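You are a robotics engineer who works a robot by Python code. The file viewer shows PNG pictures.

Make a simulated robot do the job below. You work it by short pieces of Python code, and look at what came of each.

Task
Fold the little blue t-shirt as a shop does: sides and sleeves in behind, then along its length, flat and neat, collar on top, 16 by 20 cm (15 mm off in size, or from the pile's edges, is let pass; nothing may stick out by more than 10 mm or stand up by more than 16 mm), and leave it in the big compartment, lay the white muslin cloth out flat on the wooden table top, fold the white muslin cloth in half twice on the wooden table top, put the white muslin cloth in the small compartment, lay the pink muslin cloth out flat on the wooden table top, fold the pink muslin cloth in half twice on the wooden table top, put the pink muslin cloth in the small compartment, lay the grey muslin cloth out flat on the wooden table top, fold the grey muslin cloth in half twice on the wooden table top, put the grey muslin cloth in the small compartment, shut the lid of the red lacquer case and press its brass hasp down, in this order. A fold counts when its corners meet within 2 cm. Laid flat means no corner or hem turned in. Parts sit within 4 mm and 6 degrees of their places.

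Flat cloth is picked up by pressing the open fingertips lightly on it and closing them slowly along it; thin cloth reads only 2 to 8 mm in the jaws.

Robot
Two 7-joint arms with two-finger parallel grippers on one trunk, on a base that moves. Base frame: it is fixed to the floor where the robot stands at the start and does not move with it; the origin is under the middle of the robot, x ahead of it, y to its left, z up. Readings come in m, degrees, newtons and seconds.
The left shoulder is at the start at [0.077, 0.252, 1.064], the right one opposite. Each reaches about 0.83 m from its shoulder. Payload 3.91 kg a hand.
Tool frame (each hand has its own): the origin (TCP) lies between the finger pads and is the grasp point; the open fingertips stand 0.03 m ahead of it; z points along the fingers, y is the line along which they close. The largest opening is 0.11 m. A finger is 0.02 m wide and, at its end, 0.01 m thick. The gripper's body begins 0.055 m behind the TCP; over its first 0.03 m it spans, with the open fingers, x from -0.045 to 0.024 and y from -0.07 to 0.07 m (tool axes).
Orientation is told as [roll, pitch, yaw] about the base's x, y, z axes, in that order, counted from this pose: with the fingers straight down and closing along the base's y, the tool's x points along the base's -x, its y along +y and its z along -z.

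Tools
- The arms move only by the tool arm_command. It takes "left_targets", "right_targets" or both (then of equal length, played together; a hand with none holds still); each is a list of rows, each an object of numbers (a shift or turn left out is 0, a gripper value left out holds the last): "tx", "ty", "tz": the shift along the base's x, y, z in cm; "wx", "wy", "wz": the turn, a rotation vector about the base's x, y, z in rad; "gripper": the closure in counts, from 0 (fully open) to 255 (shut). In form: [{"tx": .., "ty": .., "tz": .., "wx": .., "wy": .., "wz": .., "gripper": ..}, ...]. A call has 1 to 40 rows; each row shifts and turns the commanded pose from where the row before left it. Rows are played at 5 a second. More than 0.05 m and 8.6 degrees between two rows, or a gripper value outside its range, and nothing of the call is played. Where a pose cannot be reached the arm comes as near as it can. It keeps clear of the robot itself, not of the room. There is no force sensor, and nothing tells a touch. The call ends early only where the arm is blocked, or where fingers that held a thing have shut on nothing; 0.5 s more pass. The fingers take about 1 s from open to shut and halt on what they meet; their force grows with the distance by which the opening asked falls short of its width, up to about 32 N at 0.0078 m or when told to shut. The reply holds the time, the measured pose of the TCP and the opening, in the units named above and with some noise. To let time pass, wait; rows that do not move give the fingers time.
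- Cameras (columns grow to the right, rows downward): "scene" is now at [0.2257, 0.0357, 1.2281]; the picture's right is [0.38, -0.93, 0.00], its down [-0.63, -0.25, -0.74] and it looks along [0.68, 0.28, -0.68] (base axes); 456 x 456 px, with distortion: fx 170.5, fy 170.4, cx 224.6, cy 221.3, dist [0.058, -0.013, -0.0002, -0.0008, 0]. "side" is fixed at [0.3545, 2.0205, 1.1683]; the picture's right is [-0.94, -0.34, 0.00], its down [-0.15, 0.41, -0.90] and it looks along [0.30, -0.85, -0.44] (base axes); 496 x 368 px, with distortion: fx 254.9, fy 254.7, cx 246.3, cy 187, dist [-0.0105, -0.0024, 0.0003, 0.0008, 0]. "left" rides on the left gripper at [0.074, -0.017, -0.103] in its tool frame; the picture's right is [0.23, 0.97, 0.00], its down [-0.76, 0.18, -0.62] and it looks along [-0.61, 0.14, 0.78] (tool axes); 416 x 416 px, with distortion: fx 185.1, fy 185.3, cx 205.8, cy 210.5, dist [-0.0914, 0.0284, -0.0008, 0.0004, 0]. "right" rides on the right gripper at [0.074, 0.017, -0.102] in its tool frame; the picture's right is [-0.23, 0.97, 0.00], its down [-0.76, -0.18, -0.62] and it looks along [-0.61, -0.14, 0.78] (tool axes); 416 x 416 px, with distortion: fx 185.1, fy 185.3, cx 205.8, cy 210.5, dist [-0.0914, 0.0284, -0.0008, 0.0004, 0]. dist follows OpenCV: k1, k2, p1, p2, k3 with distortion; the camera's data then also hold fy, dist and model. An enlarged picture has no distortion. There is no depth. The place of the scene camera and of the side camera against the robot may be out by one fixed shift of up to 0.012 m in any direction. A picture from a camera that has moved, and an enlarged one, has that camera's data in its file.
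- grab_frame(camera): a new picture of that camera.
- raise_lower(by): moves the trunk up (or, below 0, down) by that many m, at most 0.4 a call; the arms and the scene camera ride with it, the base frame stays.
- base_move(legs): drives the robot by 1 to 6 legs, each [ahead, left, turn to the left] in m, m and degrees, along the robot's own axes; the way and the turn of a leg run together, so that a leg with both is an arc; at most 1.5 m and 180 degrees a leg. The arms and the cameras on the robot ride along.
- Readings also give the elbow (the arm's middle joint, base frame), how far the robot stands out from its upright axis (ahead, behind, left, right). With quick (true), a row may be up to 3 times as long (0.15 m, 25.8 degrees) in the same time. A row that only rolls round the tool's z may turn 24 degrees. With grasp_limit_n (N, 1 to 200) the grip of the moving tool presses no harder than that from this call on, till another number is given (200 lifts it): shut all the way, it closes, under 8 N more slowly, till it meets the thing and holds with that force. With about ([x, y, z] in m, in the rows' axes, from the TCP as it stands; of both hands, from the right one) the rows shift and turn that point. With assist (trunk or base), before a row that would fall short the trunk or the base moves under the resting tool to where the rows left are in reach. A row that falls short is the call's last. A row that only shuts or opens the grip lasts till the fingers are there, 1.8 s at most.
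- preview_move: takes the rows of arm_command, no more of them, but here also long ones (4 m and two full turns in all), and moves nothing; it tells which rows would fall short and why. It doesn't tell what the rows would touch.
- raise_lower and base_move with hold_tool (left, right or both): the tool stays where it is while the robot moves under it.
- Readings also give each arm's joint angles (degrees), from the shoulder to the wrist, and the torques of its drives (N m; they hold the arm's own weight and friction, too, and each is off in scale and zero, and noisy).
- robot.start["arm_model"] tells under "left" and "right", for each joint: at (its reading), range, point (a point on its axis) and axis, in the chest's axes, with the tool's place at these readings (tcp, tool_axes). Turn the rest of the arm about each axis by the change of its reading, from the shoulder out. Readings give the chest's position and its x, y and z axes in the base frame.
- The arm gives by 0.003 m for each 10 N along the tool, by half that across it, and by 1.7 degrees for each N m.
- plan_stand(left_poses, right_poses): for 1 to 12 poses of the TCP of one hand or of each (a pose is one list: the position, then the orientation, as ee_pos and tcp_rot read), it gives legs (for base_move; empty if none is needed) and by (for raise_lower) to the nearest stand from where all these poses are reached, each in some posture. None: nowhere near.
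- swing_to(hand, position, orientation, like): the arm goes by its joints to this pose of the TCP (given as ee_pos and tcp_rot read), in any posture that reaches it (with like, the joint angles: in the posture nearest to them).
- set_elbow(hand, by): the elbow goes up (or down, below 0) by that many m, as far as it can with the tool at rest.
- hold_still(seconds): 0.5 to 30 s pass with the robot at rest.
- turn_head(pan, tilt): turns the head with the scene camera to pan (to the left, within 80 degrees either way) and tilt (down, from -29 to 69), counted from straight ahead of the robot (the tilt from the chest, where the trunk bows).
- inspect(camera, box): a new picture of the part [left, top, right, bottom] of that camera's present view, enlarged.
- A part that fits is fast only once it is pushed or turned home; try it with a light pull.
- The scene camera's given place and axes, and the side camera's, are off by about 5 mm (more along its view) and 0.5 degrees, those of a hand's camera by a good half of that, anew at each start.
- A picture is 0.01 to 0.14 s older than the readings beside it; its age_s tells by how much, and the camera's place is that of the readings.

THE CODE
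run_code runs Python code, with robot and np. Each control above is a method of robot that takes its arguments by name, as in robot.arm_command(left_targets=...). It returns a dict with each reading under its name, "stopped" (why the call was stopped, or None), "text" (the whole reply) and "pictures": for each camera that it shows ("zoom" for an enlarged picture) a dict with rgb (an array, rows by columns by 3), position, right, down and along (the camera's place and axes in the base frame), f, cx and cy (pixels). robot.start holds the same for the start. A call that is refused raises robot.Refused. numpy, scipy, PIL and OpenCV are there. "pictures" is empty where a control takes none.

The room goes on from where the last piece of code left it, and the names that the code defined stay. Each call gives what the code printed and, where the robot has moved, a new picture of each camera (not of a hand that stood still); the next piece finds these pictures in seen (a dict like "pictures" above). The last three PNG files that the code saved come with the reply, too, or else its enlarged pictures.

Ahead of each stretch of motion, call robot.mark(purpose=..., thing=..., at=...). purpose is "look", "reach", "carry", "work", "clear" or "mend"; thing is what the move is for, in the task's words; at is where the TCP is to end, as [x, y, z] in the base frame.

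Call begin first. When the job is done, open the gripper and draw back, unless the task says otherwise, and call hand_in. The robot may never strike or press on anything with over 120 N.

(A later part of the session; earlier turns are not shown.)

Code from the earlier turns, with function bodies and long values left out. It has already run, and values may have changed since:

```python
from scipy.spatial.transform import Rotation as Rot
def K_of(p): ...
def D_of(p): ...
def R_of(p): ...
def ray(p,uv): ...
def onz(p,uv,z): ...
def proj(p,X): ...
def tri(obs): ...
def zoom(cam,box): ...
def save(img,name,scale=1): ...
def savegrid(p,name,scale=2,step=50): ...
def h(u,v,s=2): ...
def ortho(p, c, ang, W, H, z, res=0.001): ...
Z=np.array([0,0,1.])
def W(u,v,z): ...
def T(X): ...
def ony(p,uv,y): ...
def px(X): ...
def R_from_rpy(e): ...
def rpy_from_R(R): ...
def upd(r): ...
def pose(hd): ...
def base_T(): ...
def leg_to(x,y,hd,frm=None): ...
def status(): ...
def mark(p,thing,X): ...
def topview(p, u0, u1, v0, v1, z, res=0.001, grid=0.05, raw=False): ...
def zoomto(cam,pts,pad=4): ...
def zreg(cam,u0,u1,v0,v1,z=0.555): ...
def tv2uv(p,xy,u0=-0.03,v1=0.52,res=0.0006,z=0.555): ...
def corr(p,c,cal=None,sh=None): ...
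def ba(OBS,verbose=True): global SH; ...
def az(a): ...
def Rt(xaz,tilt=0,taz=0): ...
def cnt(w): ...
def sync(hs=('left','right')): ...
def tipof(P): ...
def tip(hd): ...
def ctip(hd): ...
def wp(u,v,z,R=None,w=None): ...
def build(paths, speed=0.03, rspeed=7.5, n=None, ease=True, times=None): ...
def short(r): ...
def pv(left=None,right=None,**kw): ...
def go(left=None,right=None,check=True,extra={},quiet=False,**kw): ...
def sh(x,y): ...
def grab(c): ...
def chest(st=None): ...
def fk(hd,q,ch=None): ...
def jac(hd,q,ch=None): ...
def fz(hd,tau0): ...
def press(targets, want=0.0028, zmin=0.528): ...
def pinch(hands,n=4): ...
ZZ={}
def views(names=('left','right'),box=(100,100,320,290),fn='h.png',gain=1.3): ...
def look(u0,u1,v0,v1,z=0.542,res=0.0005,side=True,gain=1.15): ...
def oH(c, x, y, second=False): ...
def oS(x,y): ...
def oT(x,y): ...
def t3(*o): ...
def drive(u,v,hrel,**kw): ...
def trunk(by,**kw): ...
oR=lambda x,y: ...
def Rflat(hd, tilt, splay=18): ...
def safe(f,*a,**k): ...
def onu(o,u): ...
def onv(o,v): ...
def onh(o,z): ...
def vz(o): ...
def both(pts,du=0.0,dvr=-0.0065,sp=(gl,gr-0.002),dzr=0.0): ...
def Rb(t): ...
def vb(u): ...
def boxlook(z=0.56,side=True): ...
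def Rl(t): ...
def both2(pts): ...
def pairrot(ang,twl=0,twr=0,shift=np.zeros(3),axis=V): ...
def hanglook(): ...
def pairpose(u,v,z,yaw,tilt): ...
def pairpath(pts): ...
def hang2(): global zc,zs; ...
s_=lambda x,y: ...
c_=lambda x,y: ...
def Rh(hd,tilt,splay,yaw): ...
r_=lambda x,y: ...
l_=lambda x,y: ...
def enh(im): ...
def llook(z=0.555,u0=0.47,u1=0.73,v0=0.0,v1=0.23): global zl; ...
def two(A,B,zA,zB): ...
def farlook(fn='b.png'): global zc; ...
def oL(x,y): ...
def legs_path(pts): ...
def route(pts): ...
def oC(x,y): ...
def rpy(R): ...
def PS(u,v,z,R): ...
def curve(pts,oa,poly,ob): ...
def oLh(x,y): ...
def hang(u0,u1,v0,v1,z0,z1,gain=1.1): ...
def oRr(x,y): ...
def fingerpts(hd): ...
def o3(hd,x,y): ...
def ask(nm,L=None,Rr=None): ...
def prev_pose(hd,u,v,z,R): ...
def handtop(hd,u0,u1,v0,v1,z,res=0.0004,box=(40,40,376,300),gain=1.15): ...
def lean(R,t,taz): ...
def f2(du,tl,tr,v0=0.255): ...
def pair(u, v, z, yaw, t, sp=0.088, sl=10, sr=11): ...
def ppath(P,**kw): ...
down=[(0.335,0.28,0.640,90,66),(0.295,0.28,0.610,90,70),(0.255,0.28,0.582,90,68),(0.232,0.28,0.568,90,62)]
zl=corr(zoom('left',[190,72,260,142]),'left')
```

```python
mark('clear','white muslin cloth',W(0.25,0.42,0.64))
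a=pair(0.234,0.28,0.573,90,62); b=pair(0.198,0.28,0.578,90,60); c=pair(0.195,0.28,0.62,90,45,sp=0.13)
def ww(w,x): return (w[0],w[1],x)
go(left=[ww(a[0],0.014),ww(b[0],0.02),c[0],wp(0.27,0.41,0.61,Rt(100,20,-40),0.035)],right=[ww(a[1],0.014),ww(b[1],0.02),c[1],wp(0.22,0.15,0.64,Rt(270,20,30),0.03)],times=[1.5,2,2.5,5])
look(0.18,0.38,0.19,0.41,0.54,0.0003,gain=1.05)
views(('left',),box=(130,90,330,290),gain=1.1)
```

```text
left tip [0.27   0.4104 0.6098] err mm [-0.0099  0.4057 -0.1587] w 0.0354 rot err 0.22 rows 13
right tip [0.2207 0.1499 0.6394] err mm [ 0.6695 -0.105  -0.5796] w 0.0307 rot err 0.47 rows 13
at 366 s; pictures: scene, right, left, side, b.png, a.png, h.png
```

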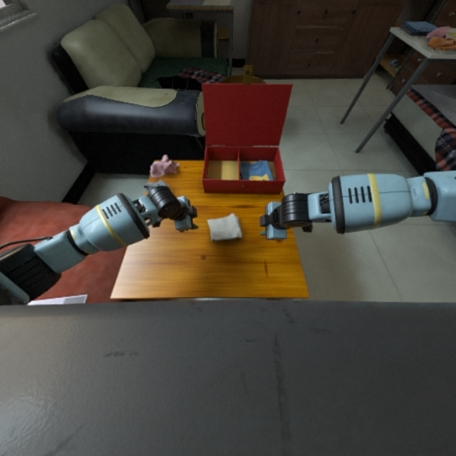

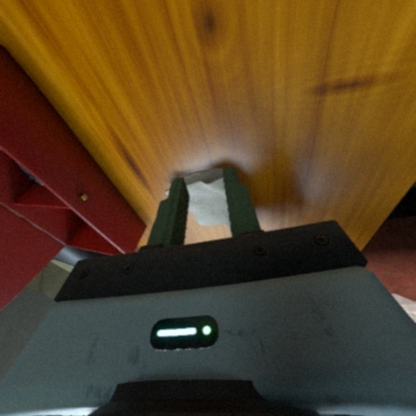

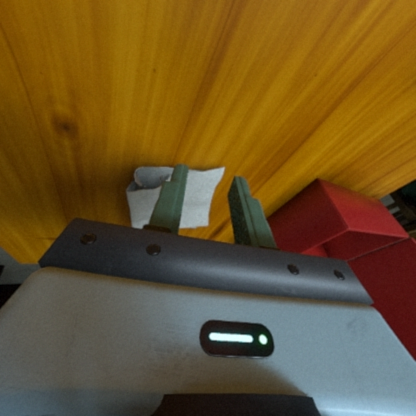

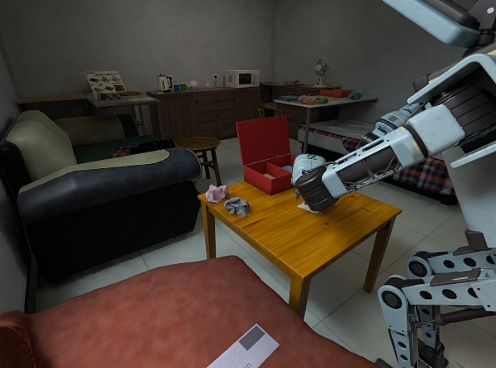

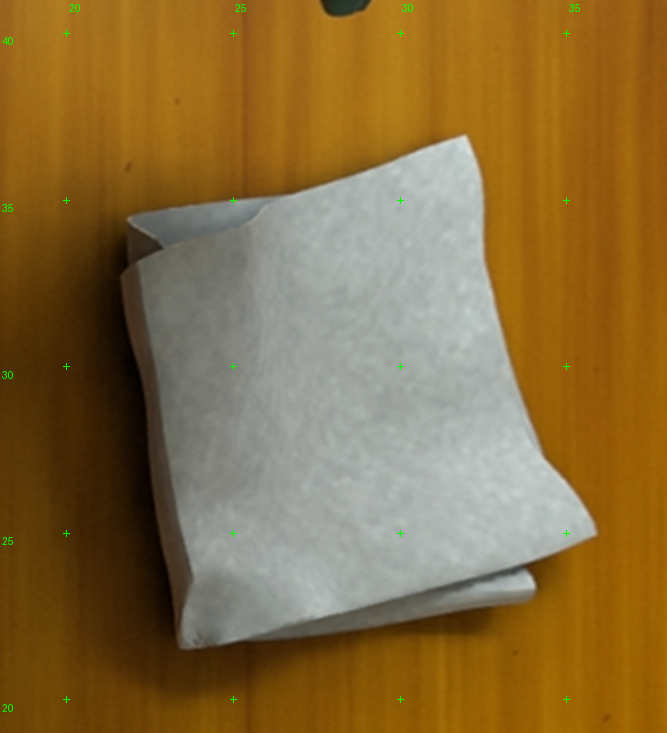

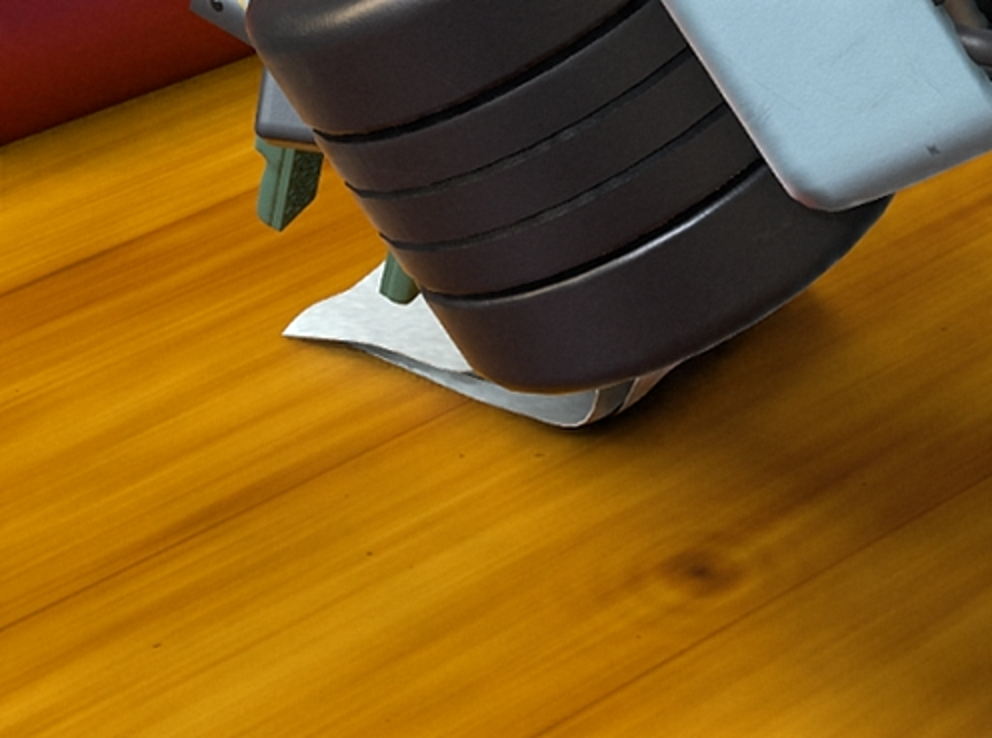

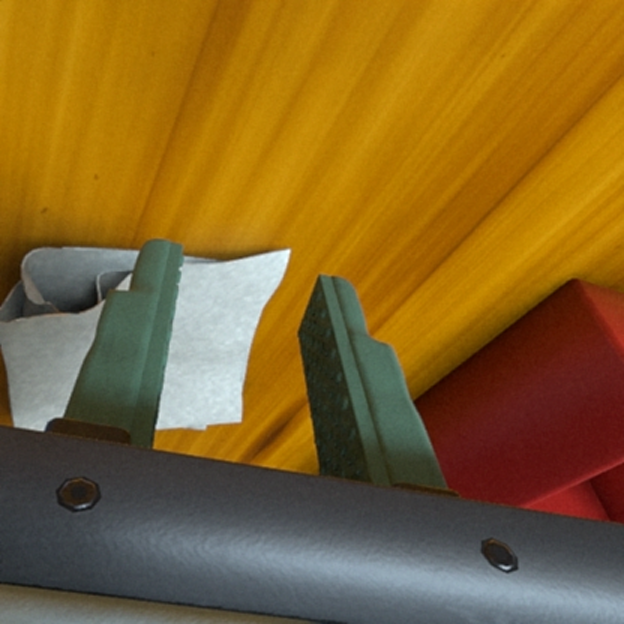

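```python
zl=corr(zoom('left',[120,130,240,250]),'left'); ZZ['left']=zl; save(np.clip((zl['rgb']/255.)**0.8*300,0,255),'h.png',2)
ZZ['side']=corr(zoomto('side',[W(0.22,0.33,0.535),W(0.33,0.38,0.535),W(0.33,0.33,0.56)]),'side'); save(np.clip((ZZ['side']['rgb']/255.)**0.7*330,0,255),'a.png',2)
zr=corr(zoom('right',[155,145,255,245]),'right'); ZZ['right']=zr; save(np.clip((zr['rgb']/255.)**0.7*380,0,255),'b.png',2)
```

```text
at 366 s; pictures: h.png, a.png, b.png
```

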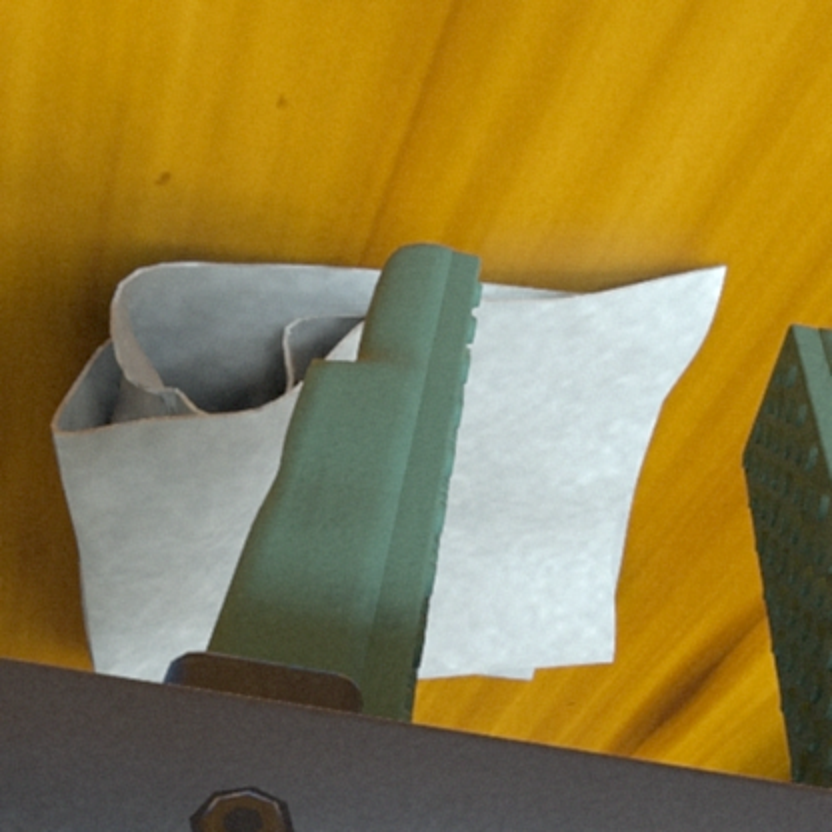

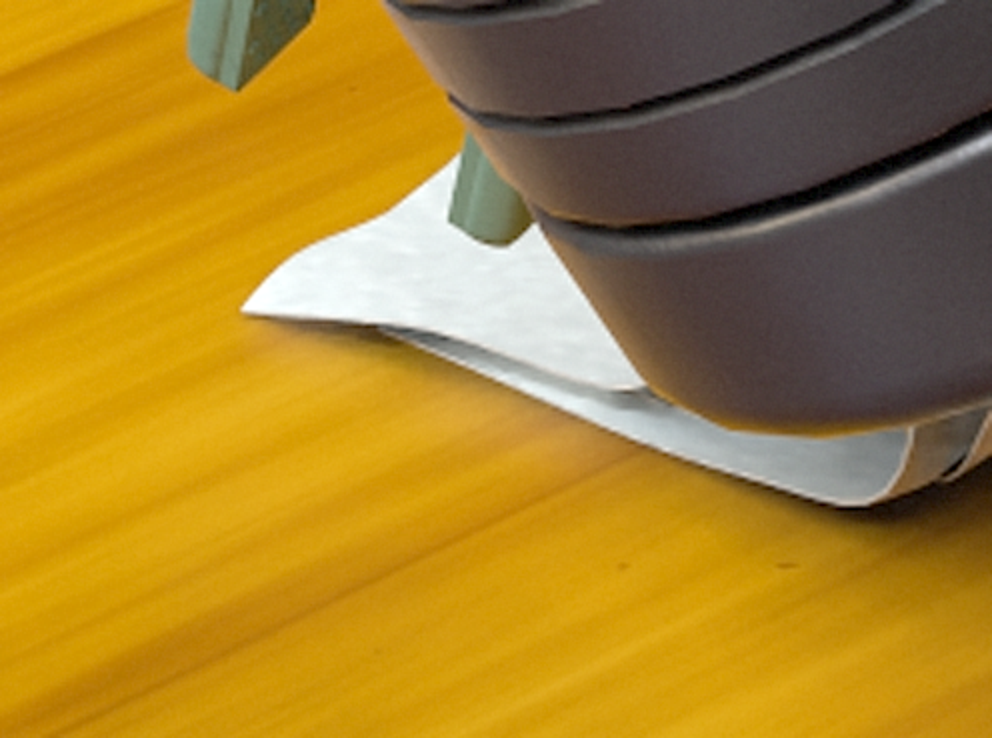

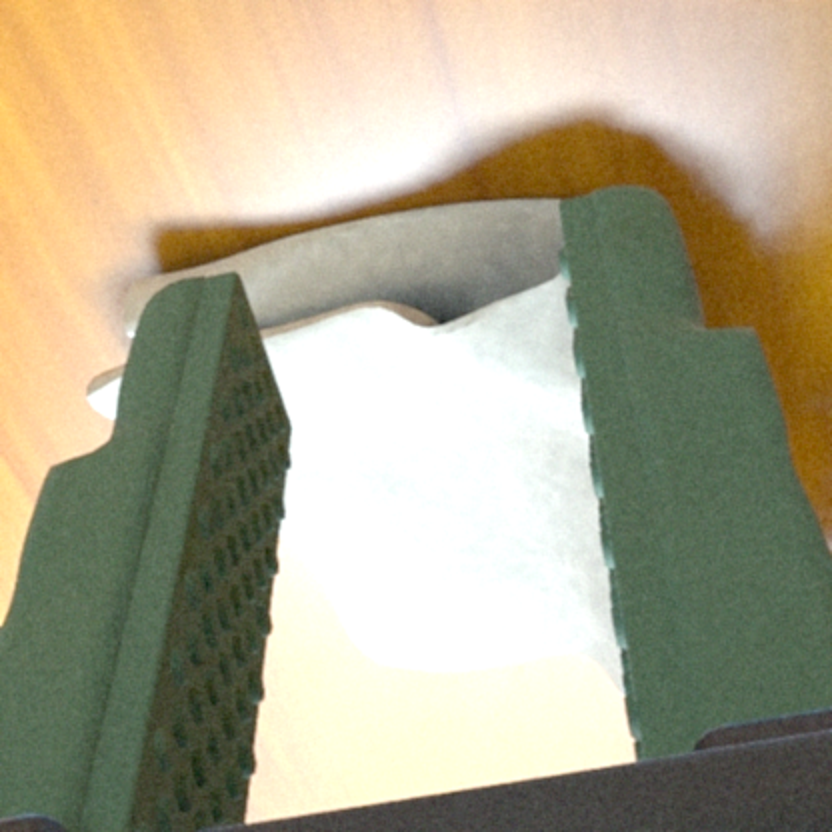

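```python
def oRh(x,y): return (ZZ['right'],h(x,y,2))
print('top end',t3(oRh(88,395),oT(596,534)),t3(oLh(613,661),oT(596,534)))
print('bottom end',t3(oRh(127,300),oT(533,595)))
print('kink',t3(oRh(380,305),oT(330,617)))
curve([(540,555),(480,574),(400,596)],oT,[(88,390),(130,368),(200,348),(260,332),(330,315),(380,303)],oRh)
curve([(480,606),(400,624),(330,635)],oT,[(127,295),(200,268),(300,235),(400,210),(480,198),(560,198)],oRh)
print('TR',t3(oLh(725,266),oT(466,135)),'apex',t3(oLh(54,430),oT(122,272)),'hump',t3(oLh(250,408),oT(245,228)))
print('L2 edge',[onh(oLh(x,y),0.541).round(4) for x,y in[(200,263),(380,270),(480,284),(570,292)]])
print('L1',onh(oLh(108,340),0.540),onh(oLh(108,340),0.545))
```

```text
top end (array([0.3471, 0.2511, 0.5523]), array([2.7, 2.7])) (array([0.3523, 0.2505, 0.551 ]), array([0.8, 0.8]))
bottom end (array([0.3335, 0.2324, 0.5439]), array([3.3, 3.3]))
kink (array([0.2708, 0.2261, 0.5529]), array([0.8, 0.8]))
(540, 555) [116. 375.] [0.334  0.2443 0.5522] [0.1 0.1]
(480, 574) [181. 354.] [0.3168 0.2386 0.5518] [0.1 0.1]
(400, 596) [279. 327.] [0.293  0.2322 0.5516] [0.1 0.1]
(480, 606) [155. 285.] [0.3223 0.2284 0.5427] [0. 0.]
(400, 624) [251. 251.] [0.2998 0.2228 0.5401] [0.1 0.1]
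(330, 635) [339. 225.] [0.2806 0.2192 0.5375] [0.2 0.2]
TR (array([0.3244, 0.3704, 0.5328]), array([0.1, 0.1])) apex (array([0.208 , 0.3266, 0.5616]), array([1.4, 1.4])) hump (array([0.2402, 0.3399, 0.563 ]), array([1.2, 1.2]))
L2 edge [array([0.2285, 0.3508, 0.541 ]), array([0.2581, 0.3578, 0.541 ]), array([0.2764, 0.3596, 0.541 ]), array([0.2933, 0.3624, 0.541 ])]
L1 [0.2164 0.327  0.54  ] [0.2161 0.3322 0.545 ]
at 366 s; pictures: none, as the robot has not moved
```

```python
c=np.array([0.245,0.285])
mark('work','white muslin cloth',W(0.226,0.273,0.568))
go(right=[wp(0.24,0.23,0.615,Rt(225,8,60),0.05),wp(*c,0.578,Rt(195,5,105),0.065),wp(*c,0.561),wp(*(c+[-0.012,-0.008]),0.550,Rt(194,3,105)),wp(*(c+[-0.019,-0.012]),0.5415,Rt(193)),wp(*(c+[-0.0195,-0.012]),0.537)],times=[5,4,1.5,2,1.5,1])
zl=corr(zoom('left',[110,120,250,260]),'left'); ZZ['left']=zl; save(np.clip((zl['rgb']/255.)**0.8*300,0,255),'h.png',2)
views(('right',),box=(110,110,310,310),fn='b.png',gain=1.2)
```

```text
right tip [0.2257 0.273  0.5381] err mm [0.2476 0.0486 1.1002] w 0.0642 rot err 0.22 rows 19
at 370 s; pictures: scene, right, side, h.png, b.png
```

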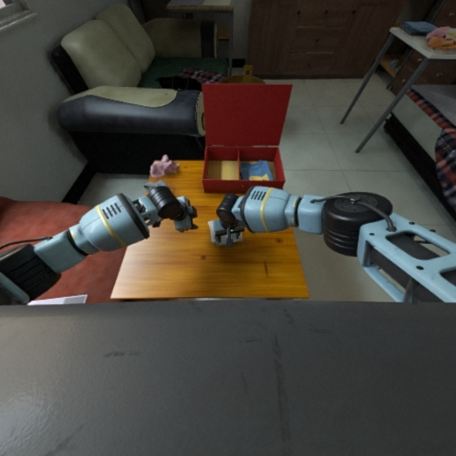

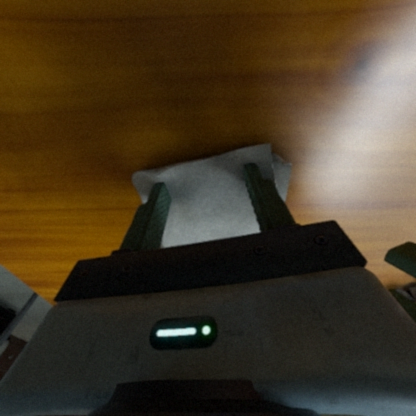

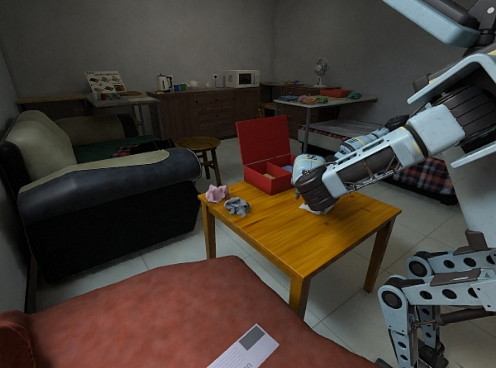

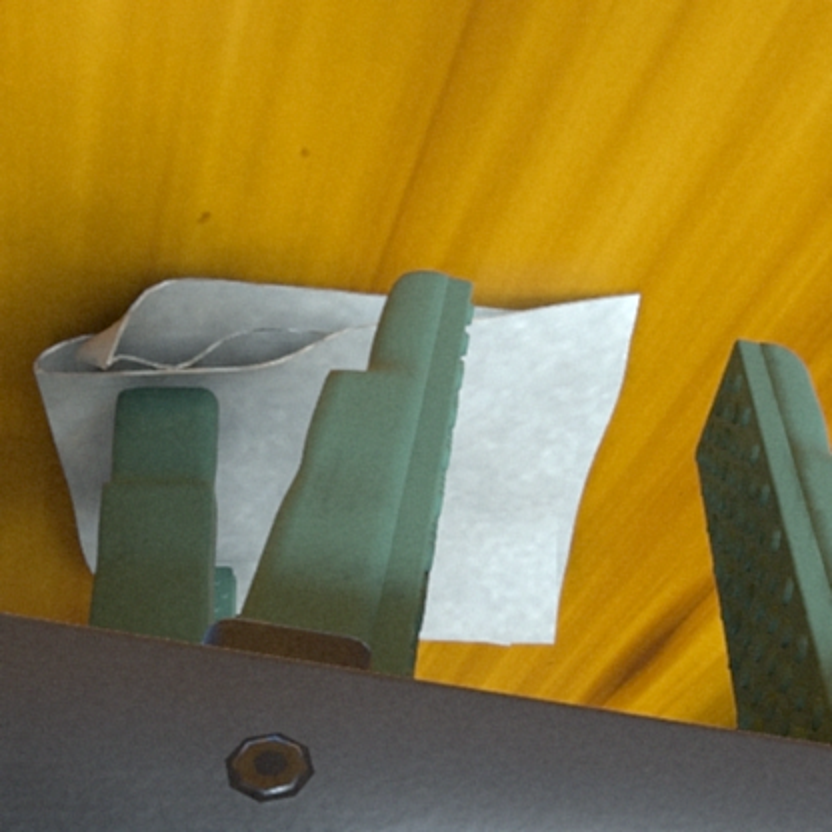

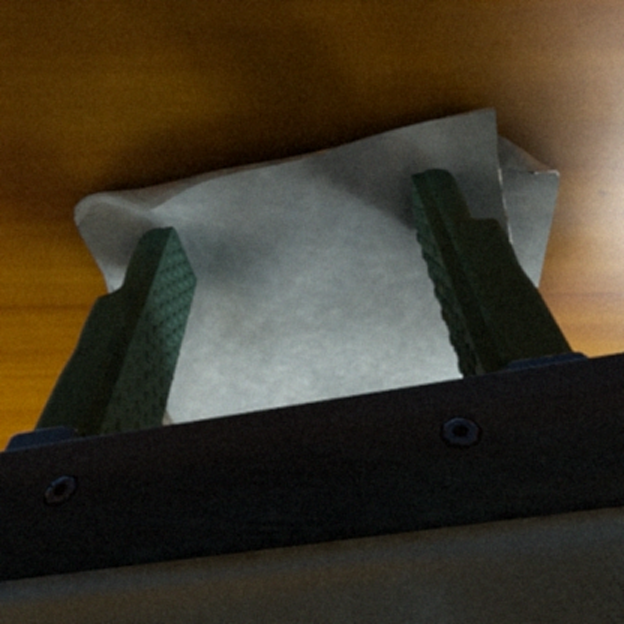

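```python
mark('clear','white muslin cloth',W(0.22,0.15,0.67))
go(right=[wp(0.2255,0.273,0.565),wp(0.225,0.15,0.635,Rt(225,10,60))],times=[2,4])
look(0.18,0.38,0.19,0.41,0.54,0.0003,gain=1.05,side=False)
zl=corr(zoom('left',[110,120,250,260]),'left'); ZZ['left']=zl; save(np.clip((zl['rgb']/255.)**0.8*300,0,255),'h.png',2)
ZZ['side']=corr(zoomto('side',[W(0.22,0.33,0.535),W(0.33,0.38,0.535),W(0.33,0.33,0.56)]),'side'); save(np.clip((ZZ['side']['rgb']/255.)**0.7*330,0,255),'a.png',2)
```

```text
right tip [0.2251 0.1496 0.6351] err mm [ 0.0826 -0.4001  0.0642] w 0.0642 rot err 0.2 rows 8
at 372 s; pictures: scene, right, side, b.png, h.png, a.png
```

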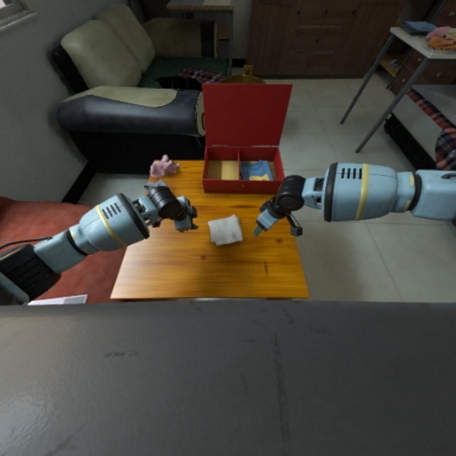

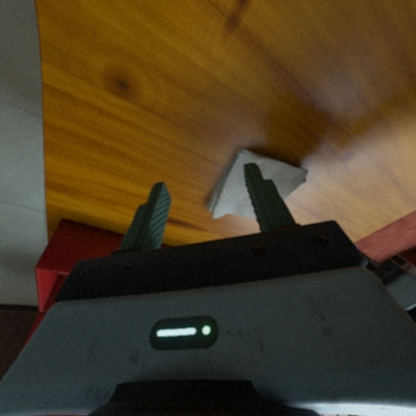

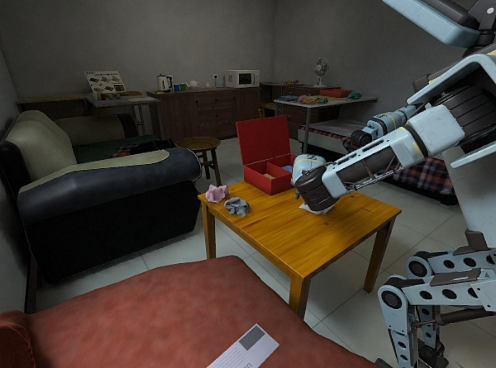

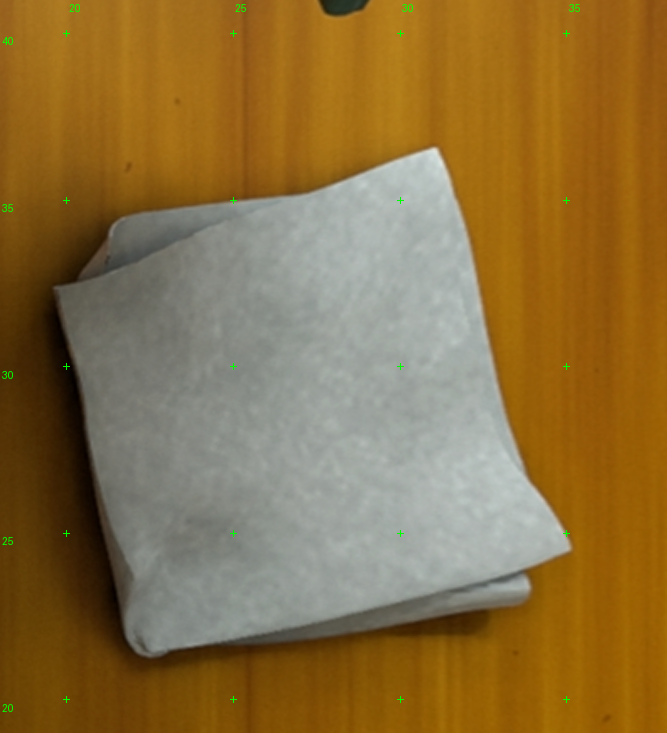

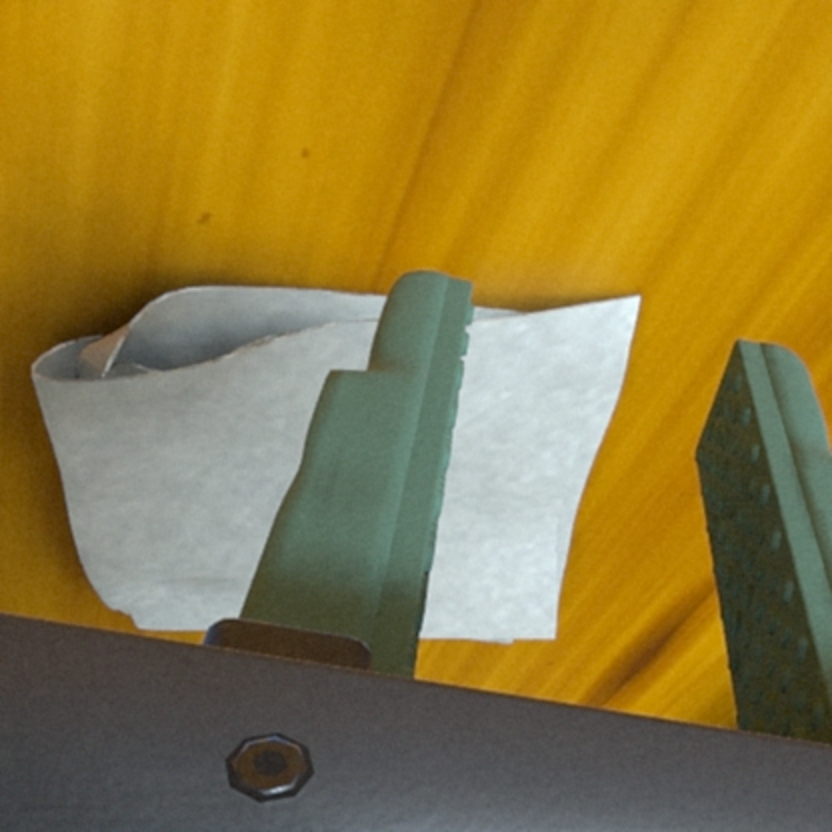

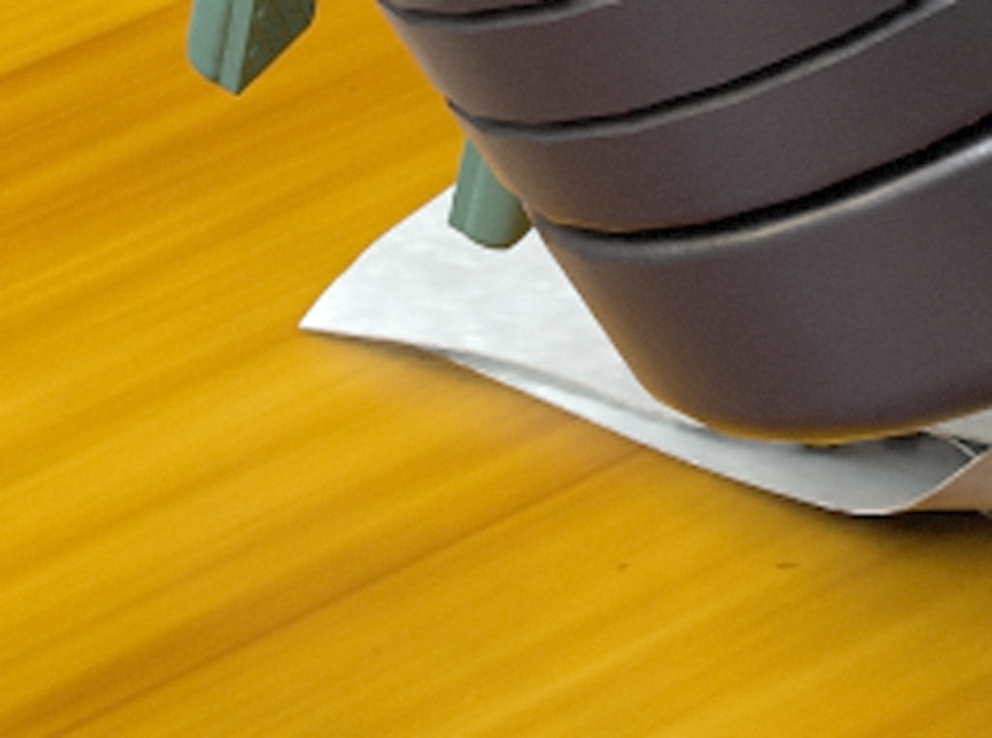

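```python
mark('work','white muslin cloth',W(0.313,0.241,0.57))
go(right=[wp(0.30,0.235,0.595,Rt(275,3,60),0.035),wp(0.313,0.256,0.566,Rt(286),0.028),wp(0.313,0.255,0.5545),wp(0.313,0.246,0.548),wp(0.313,0.240,0.5435),wp(0.313,0.2395,0.539)],times=[5,2.5,1.2,2,1.5,1])
mark('clear','white muslin cloth',W(0.15,0.08,0.68))
go(right=[wp(0.313,0.2395,0.565),wp(0.27,0.16,0.62),wp(0.17,0.08,0.66,Rt(270))],times=[2,3,3])
look(0.18,0.38,0.19,0.41,0.54,0.0003,gain=1.05,side=False)
zl=corr(zoom('left',[110,120,250,260]),'left'); ZZ['left']=zl; save(np.clip((zl['rgb']/255.)**0.8*300,0,255),'h.png',2)
ZZ['side']=corr(zoomto('side',[W(0.22,0.33,0.535),W(0.33,0.38,0.535),W(0.33,0.33,0.56)]),'side'); save(np.clip((ZZ['side']['rgb']/255.)**0.7*330,0,255),'a.png',2)
```

```text
right tip [0.3121 0.2381 0.5395] err mm [-0.9072 -1.3921  0.5001] w 0.0273 rot err 0.17 rows 18
right tip [0.17   0.0793 0.66  ] err mm [-0.0349 -0.6929  0.0001] w 0.0273 rot err 0.14 rows 10
at 379 s; pictures: scene, right, side, b.png, h.png, a.png
```

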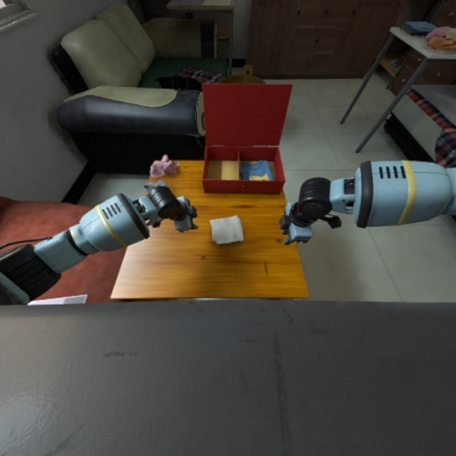

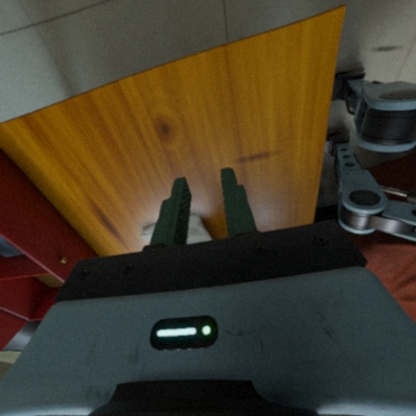

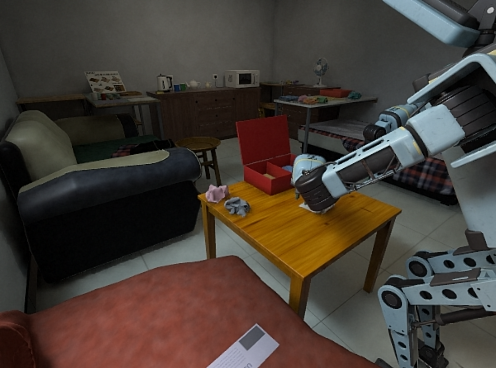

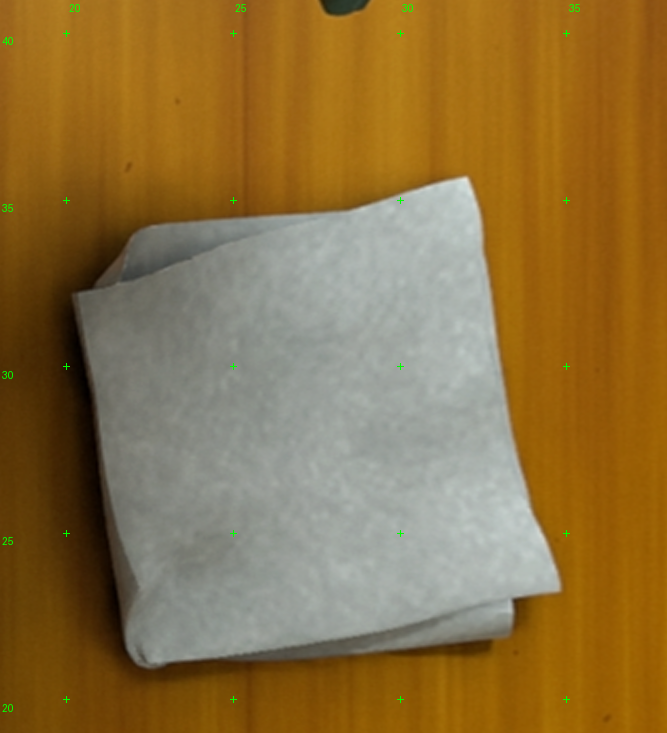

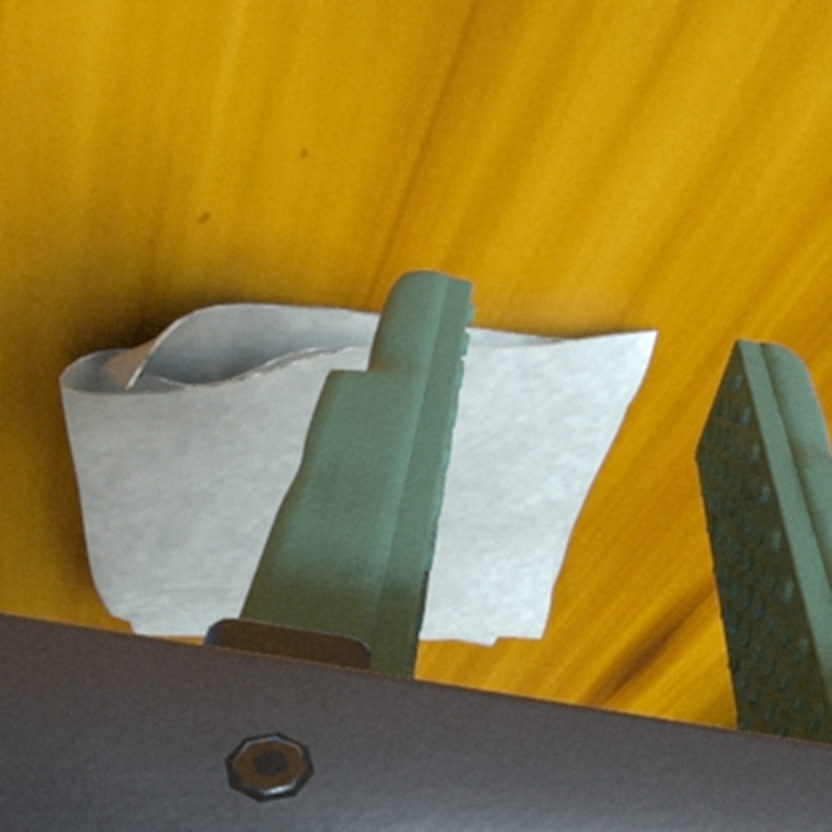

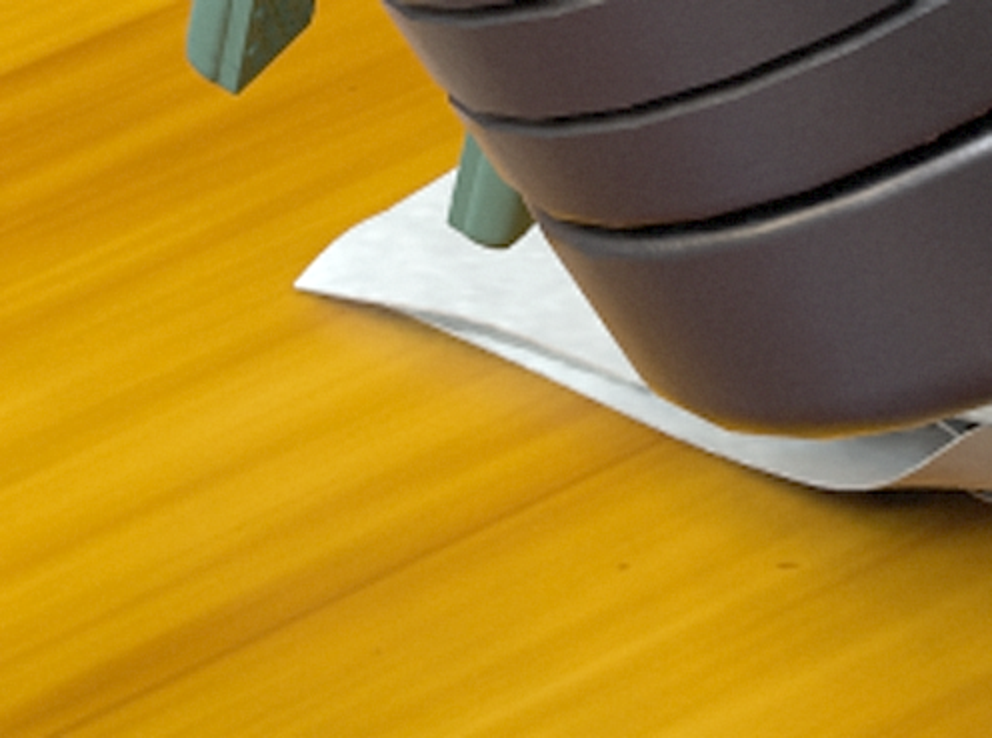

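```python
def hyp(hd,u,v,z,R,bu,bv,bh):
    b=base_T(); Q=Rot.from_rotvec(Z*np.radians(b[2]-bh)).as_matrix()
    p=W(b[0],b[1],0)+Q@(W(u,v,z)-W(bu,bv,0)); t=T(p)
    s=prev_pose(hd,t[0],t[1],t[2],Q@R)
    import re
    if 'every row' in s: return 'ok'
    m=re.search(r'in reach with the trunk moved by (-?[\d.]+)',s)
    if m: return 'trunk '+m.group(1)
    if 'another posture' in s or 'other posture' in s: return 'posture: '+s[:200]
    return 'NO'
for hd,xaz,hs in[('right',270,(-90,-75,-60,-45)),('left',90,(-105,-120,-135))]:
    for bh in hs:
        print(hd,bh,[hyp(hd,*p,Rt(xaz,t,0),-0.285,0.28,bh) for p,t in[((0.55,0.30,0.575),25),((0.58,0.30,0.60),35),((0.66,0.30,0.68),60),((0.68,0.30,0.68),50),((0.60,0.58,0.55),40)]])
```

```text
right -90 ['NO', 'NO', 'NO', 'NO', 'NO']
right -75 ['trunk -0.25', 'trunk -0.25', 'trunk -0.15', 'trunk -0.25', 'NO']
right -60 ['trunk -0.15', 'trunk -0.1', 'trunk -0.15', 'trunk -0.2', 'NO']
right -45 ['ok', 'ok', 'ok', 'ok', 'trunk -0.3']
left -105 ['trunk -0.2', 'trunk -0.2', 'trunk -0.25', 'trunk -0.2', 'trunk -0.2']
left -120 ['ok', 'ok', 'ok', 'trunk -0.2', 'trunk -0.15']
left -135 ['ok', 'ok', 'ok', 'ok', 'ok']
at 379 s; pictures: scene, side
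```

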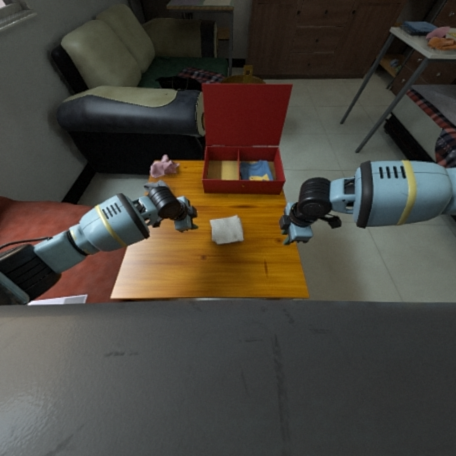

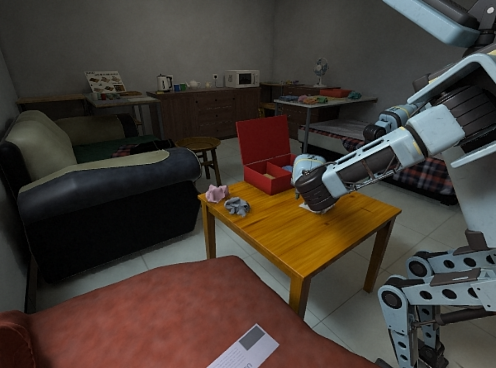

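```python
pc=corr(zoom('scene',[0,255,120,310]),'scene'); ps=corr(zoom('side',[195,300,295,368]),'side')
save(np.clip(pc['rgb']*1.4,0,255),'b.png',1); save(np.clip(ps['rgb']*1.4,0,255),'a.png',1)
sc=corr(grab('scene'),'scene'); sd=corr(grab('side'),'side')
print('magazine corner',t3((sc,(87,295)),(sd,(279,345))),t3((sc,(87,295)),(sd,(257,324))))
for u in(0.10,0.16,0.22):
    for taz,t in((270,55),(270,65),(290,60),(305,60)):
        print(u,taz,t,hyp('left',u,0.692,0.538,Rt(taz+90,t,taz),*base_T()),end=' | ')
    print()
```

```text
magazine corner (array([-0.0087,  0.8439,  0.4049]), array([43.9, 43.9])) (array([0.0322, 0.8547, 0.4151]), array([0.5, 0.5]))
0.1 270 55 ok | 0.1 270 65 trunk -0.1 | 0.1 290 60 ok | 0.1 305 60 ok | 
0.16 270 55 trunk -0.1 | 0.16 270 65 trunk -0.15 | 0.16 290 60 ok | 0.16 305 60 ok | 
0.22 270 55 trunk -0.15 | 0.22 270 65 trunk -0.2 | 0.22 290 60 trunk -0.1 | 0.22 305 60 ok |
at 379 s; pictures: scene, side, b.png, a.png
```

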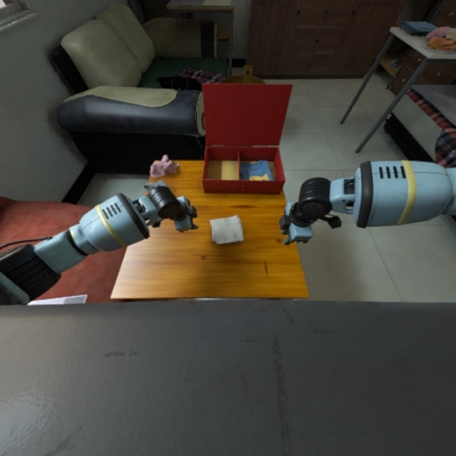

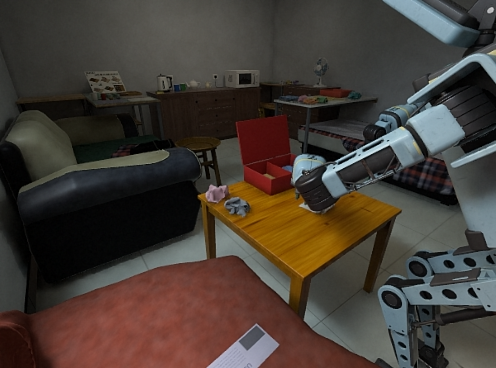

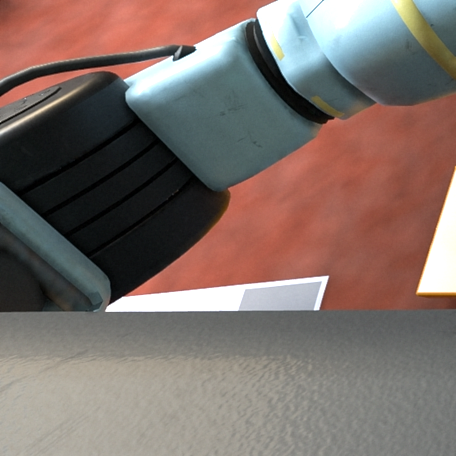

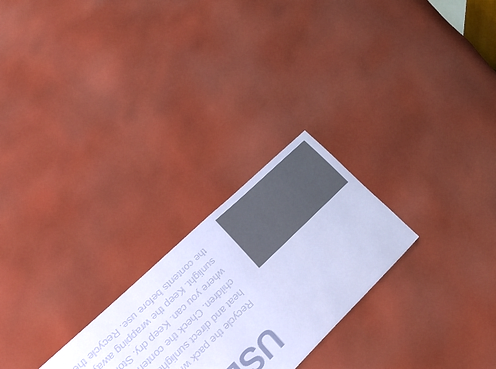

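```python
mark('reach','white muslin cloth',W(0.277,0.303,0.571))
go(left=[wp(0.277,0.32,0.575,Rt(98),0.035),wp(0.277,0.302,0.552),wp(0.277,0.302,0.5405)],times=[4,2,1.3])
mark('carry','white muslin cloth',W(0.118,0.67,0.571))
go(left=[wp(0.135,0.625,0.5405,Rt(96))],speed=0.025)
zl=corr(zoom('left',[110,60,330,280]),'left'); ZZ['left']=zl
save(np.clip(topview(zl,0.03,0.21,0.58,0.73,0.542,0.00025,grid=0.01)*1.1,0,255),'h.png')
look(0.0,0.22,0.52,0.74,0.54,0.0004,gain=1.05)
```

```text
left tip [0.2771 0.3023 0.5415] err mm [0.0959 0.3115 1.    ] w 0.0354 rot err 0.3 rows 9
left tip [0.1364 0.6249 0.5422] err mm [ 1.4494 -0.0821  1.7004] w 0.0354 rot err 0.3 rows 16
at 384 s; pictures: scene, left, side, h.png, b.png, a.png
```

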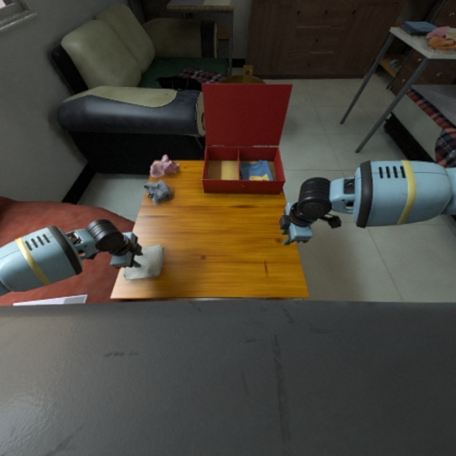

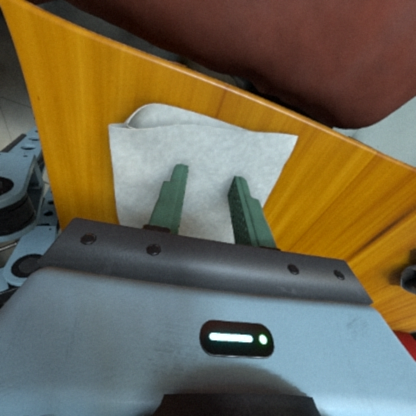

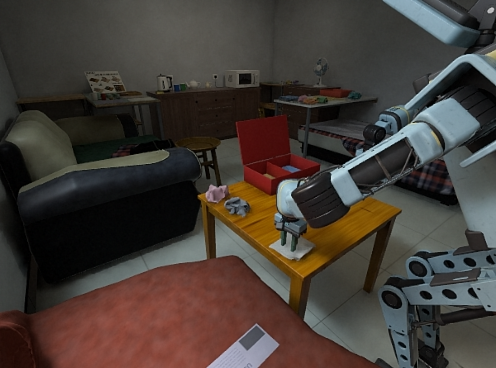

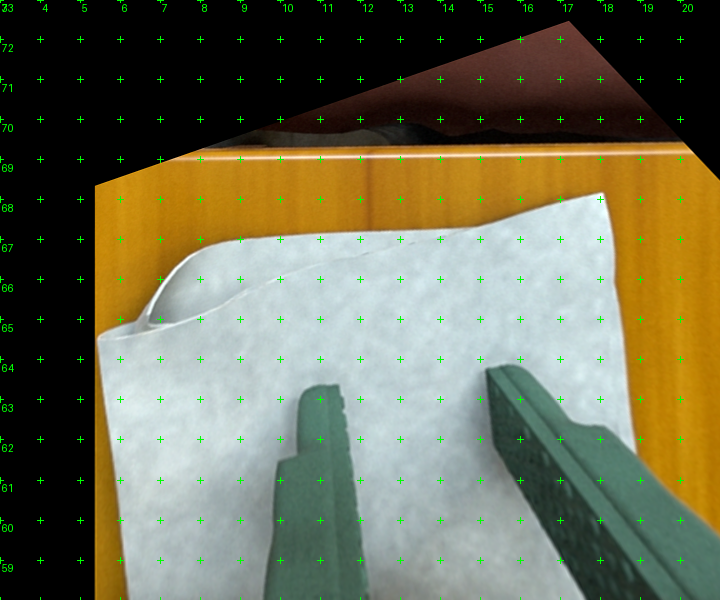

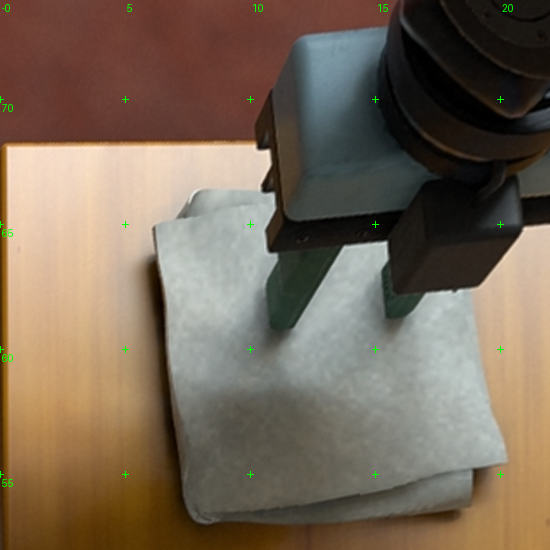

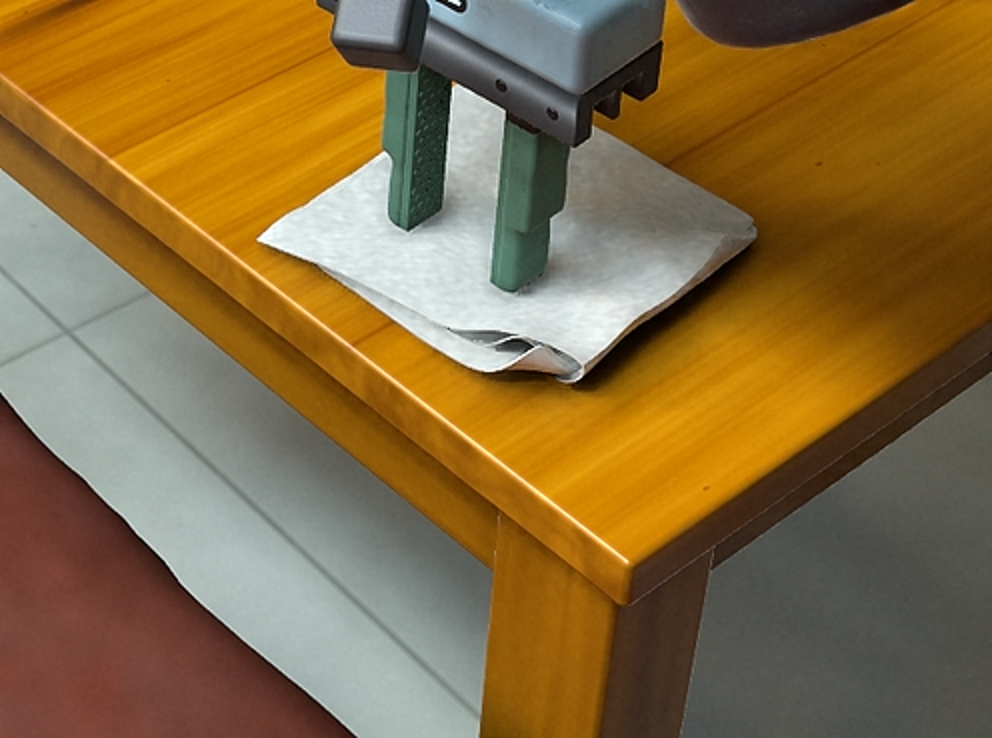

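```python
go(left=[wp(0.122,0.677,0.5405,Rt(96))],speed=0.02)
Rg=Rt(10,58,280)
mark('reach','white muslin cloth',W(0.13,0.722,0.552))
path=[wp(0.122,0.678,0.56),wp(0.122,0.715,0.585,Rt(65,20,280),0.045),wp(0.125,0.765,0.565,Rg,0.05)]
pv(left=path+[wp(0.135,0.697,0.536)],times=[1.5,5,8,3])
go(left=path,times=[1.5,5,8])
status()
zl=corr(zoom('left',[120,110,300,290]),'left'); ZZ['left']=zl; save(np.clip((zl['rgb']/255.)**0.8*300,0,255),'h.png',2)
look(0.0,0.22,0.56,0.78,0.54,0.0004,gain=1.05)
```

```text
left tip [0.1234 0.6774 0.5422] err mm [1.4313 0.4034 1.7004] w 0.0354 rot err 0.3 rows 5
preview 19 rows: left hand would fall short: row 13, 14, 15, 16 (row 13: joint 7 at its end (1 is at the shoulder); short by 0.009 m and 8.0 degrees; another posture of the arm reaches the last pose; with assist the robot looks for a place from which the rows are in reach)
Traceback (most recent call last):
  File "code163", line 7, in <module>
    go(left=path,times=[1.5,5,8])
    ~~^^^^^^^^^^^^^^^^^^^^^^^^^^^
  File "code14", line 65, in go
    if short(r): raise RuntimeError('preview: '+r['text'])
                 ^^^^^^^^^^^^^^^^^^^^^^^^^^^^^^^^^^^^^^^^^
RuntimeError: preview: left hand would fall short: row 13, 14, 15, 16 (row 13: joint 7 at its end (1 is at the shoulder); short by 0.011 m and 9.0 degrees; the last pose is in reach with the trunk moved by -0.1 m; with assist the robot looks for a place from which the rows are in reach)
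at 386 s; pictures: scene, left, side
```

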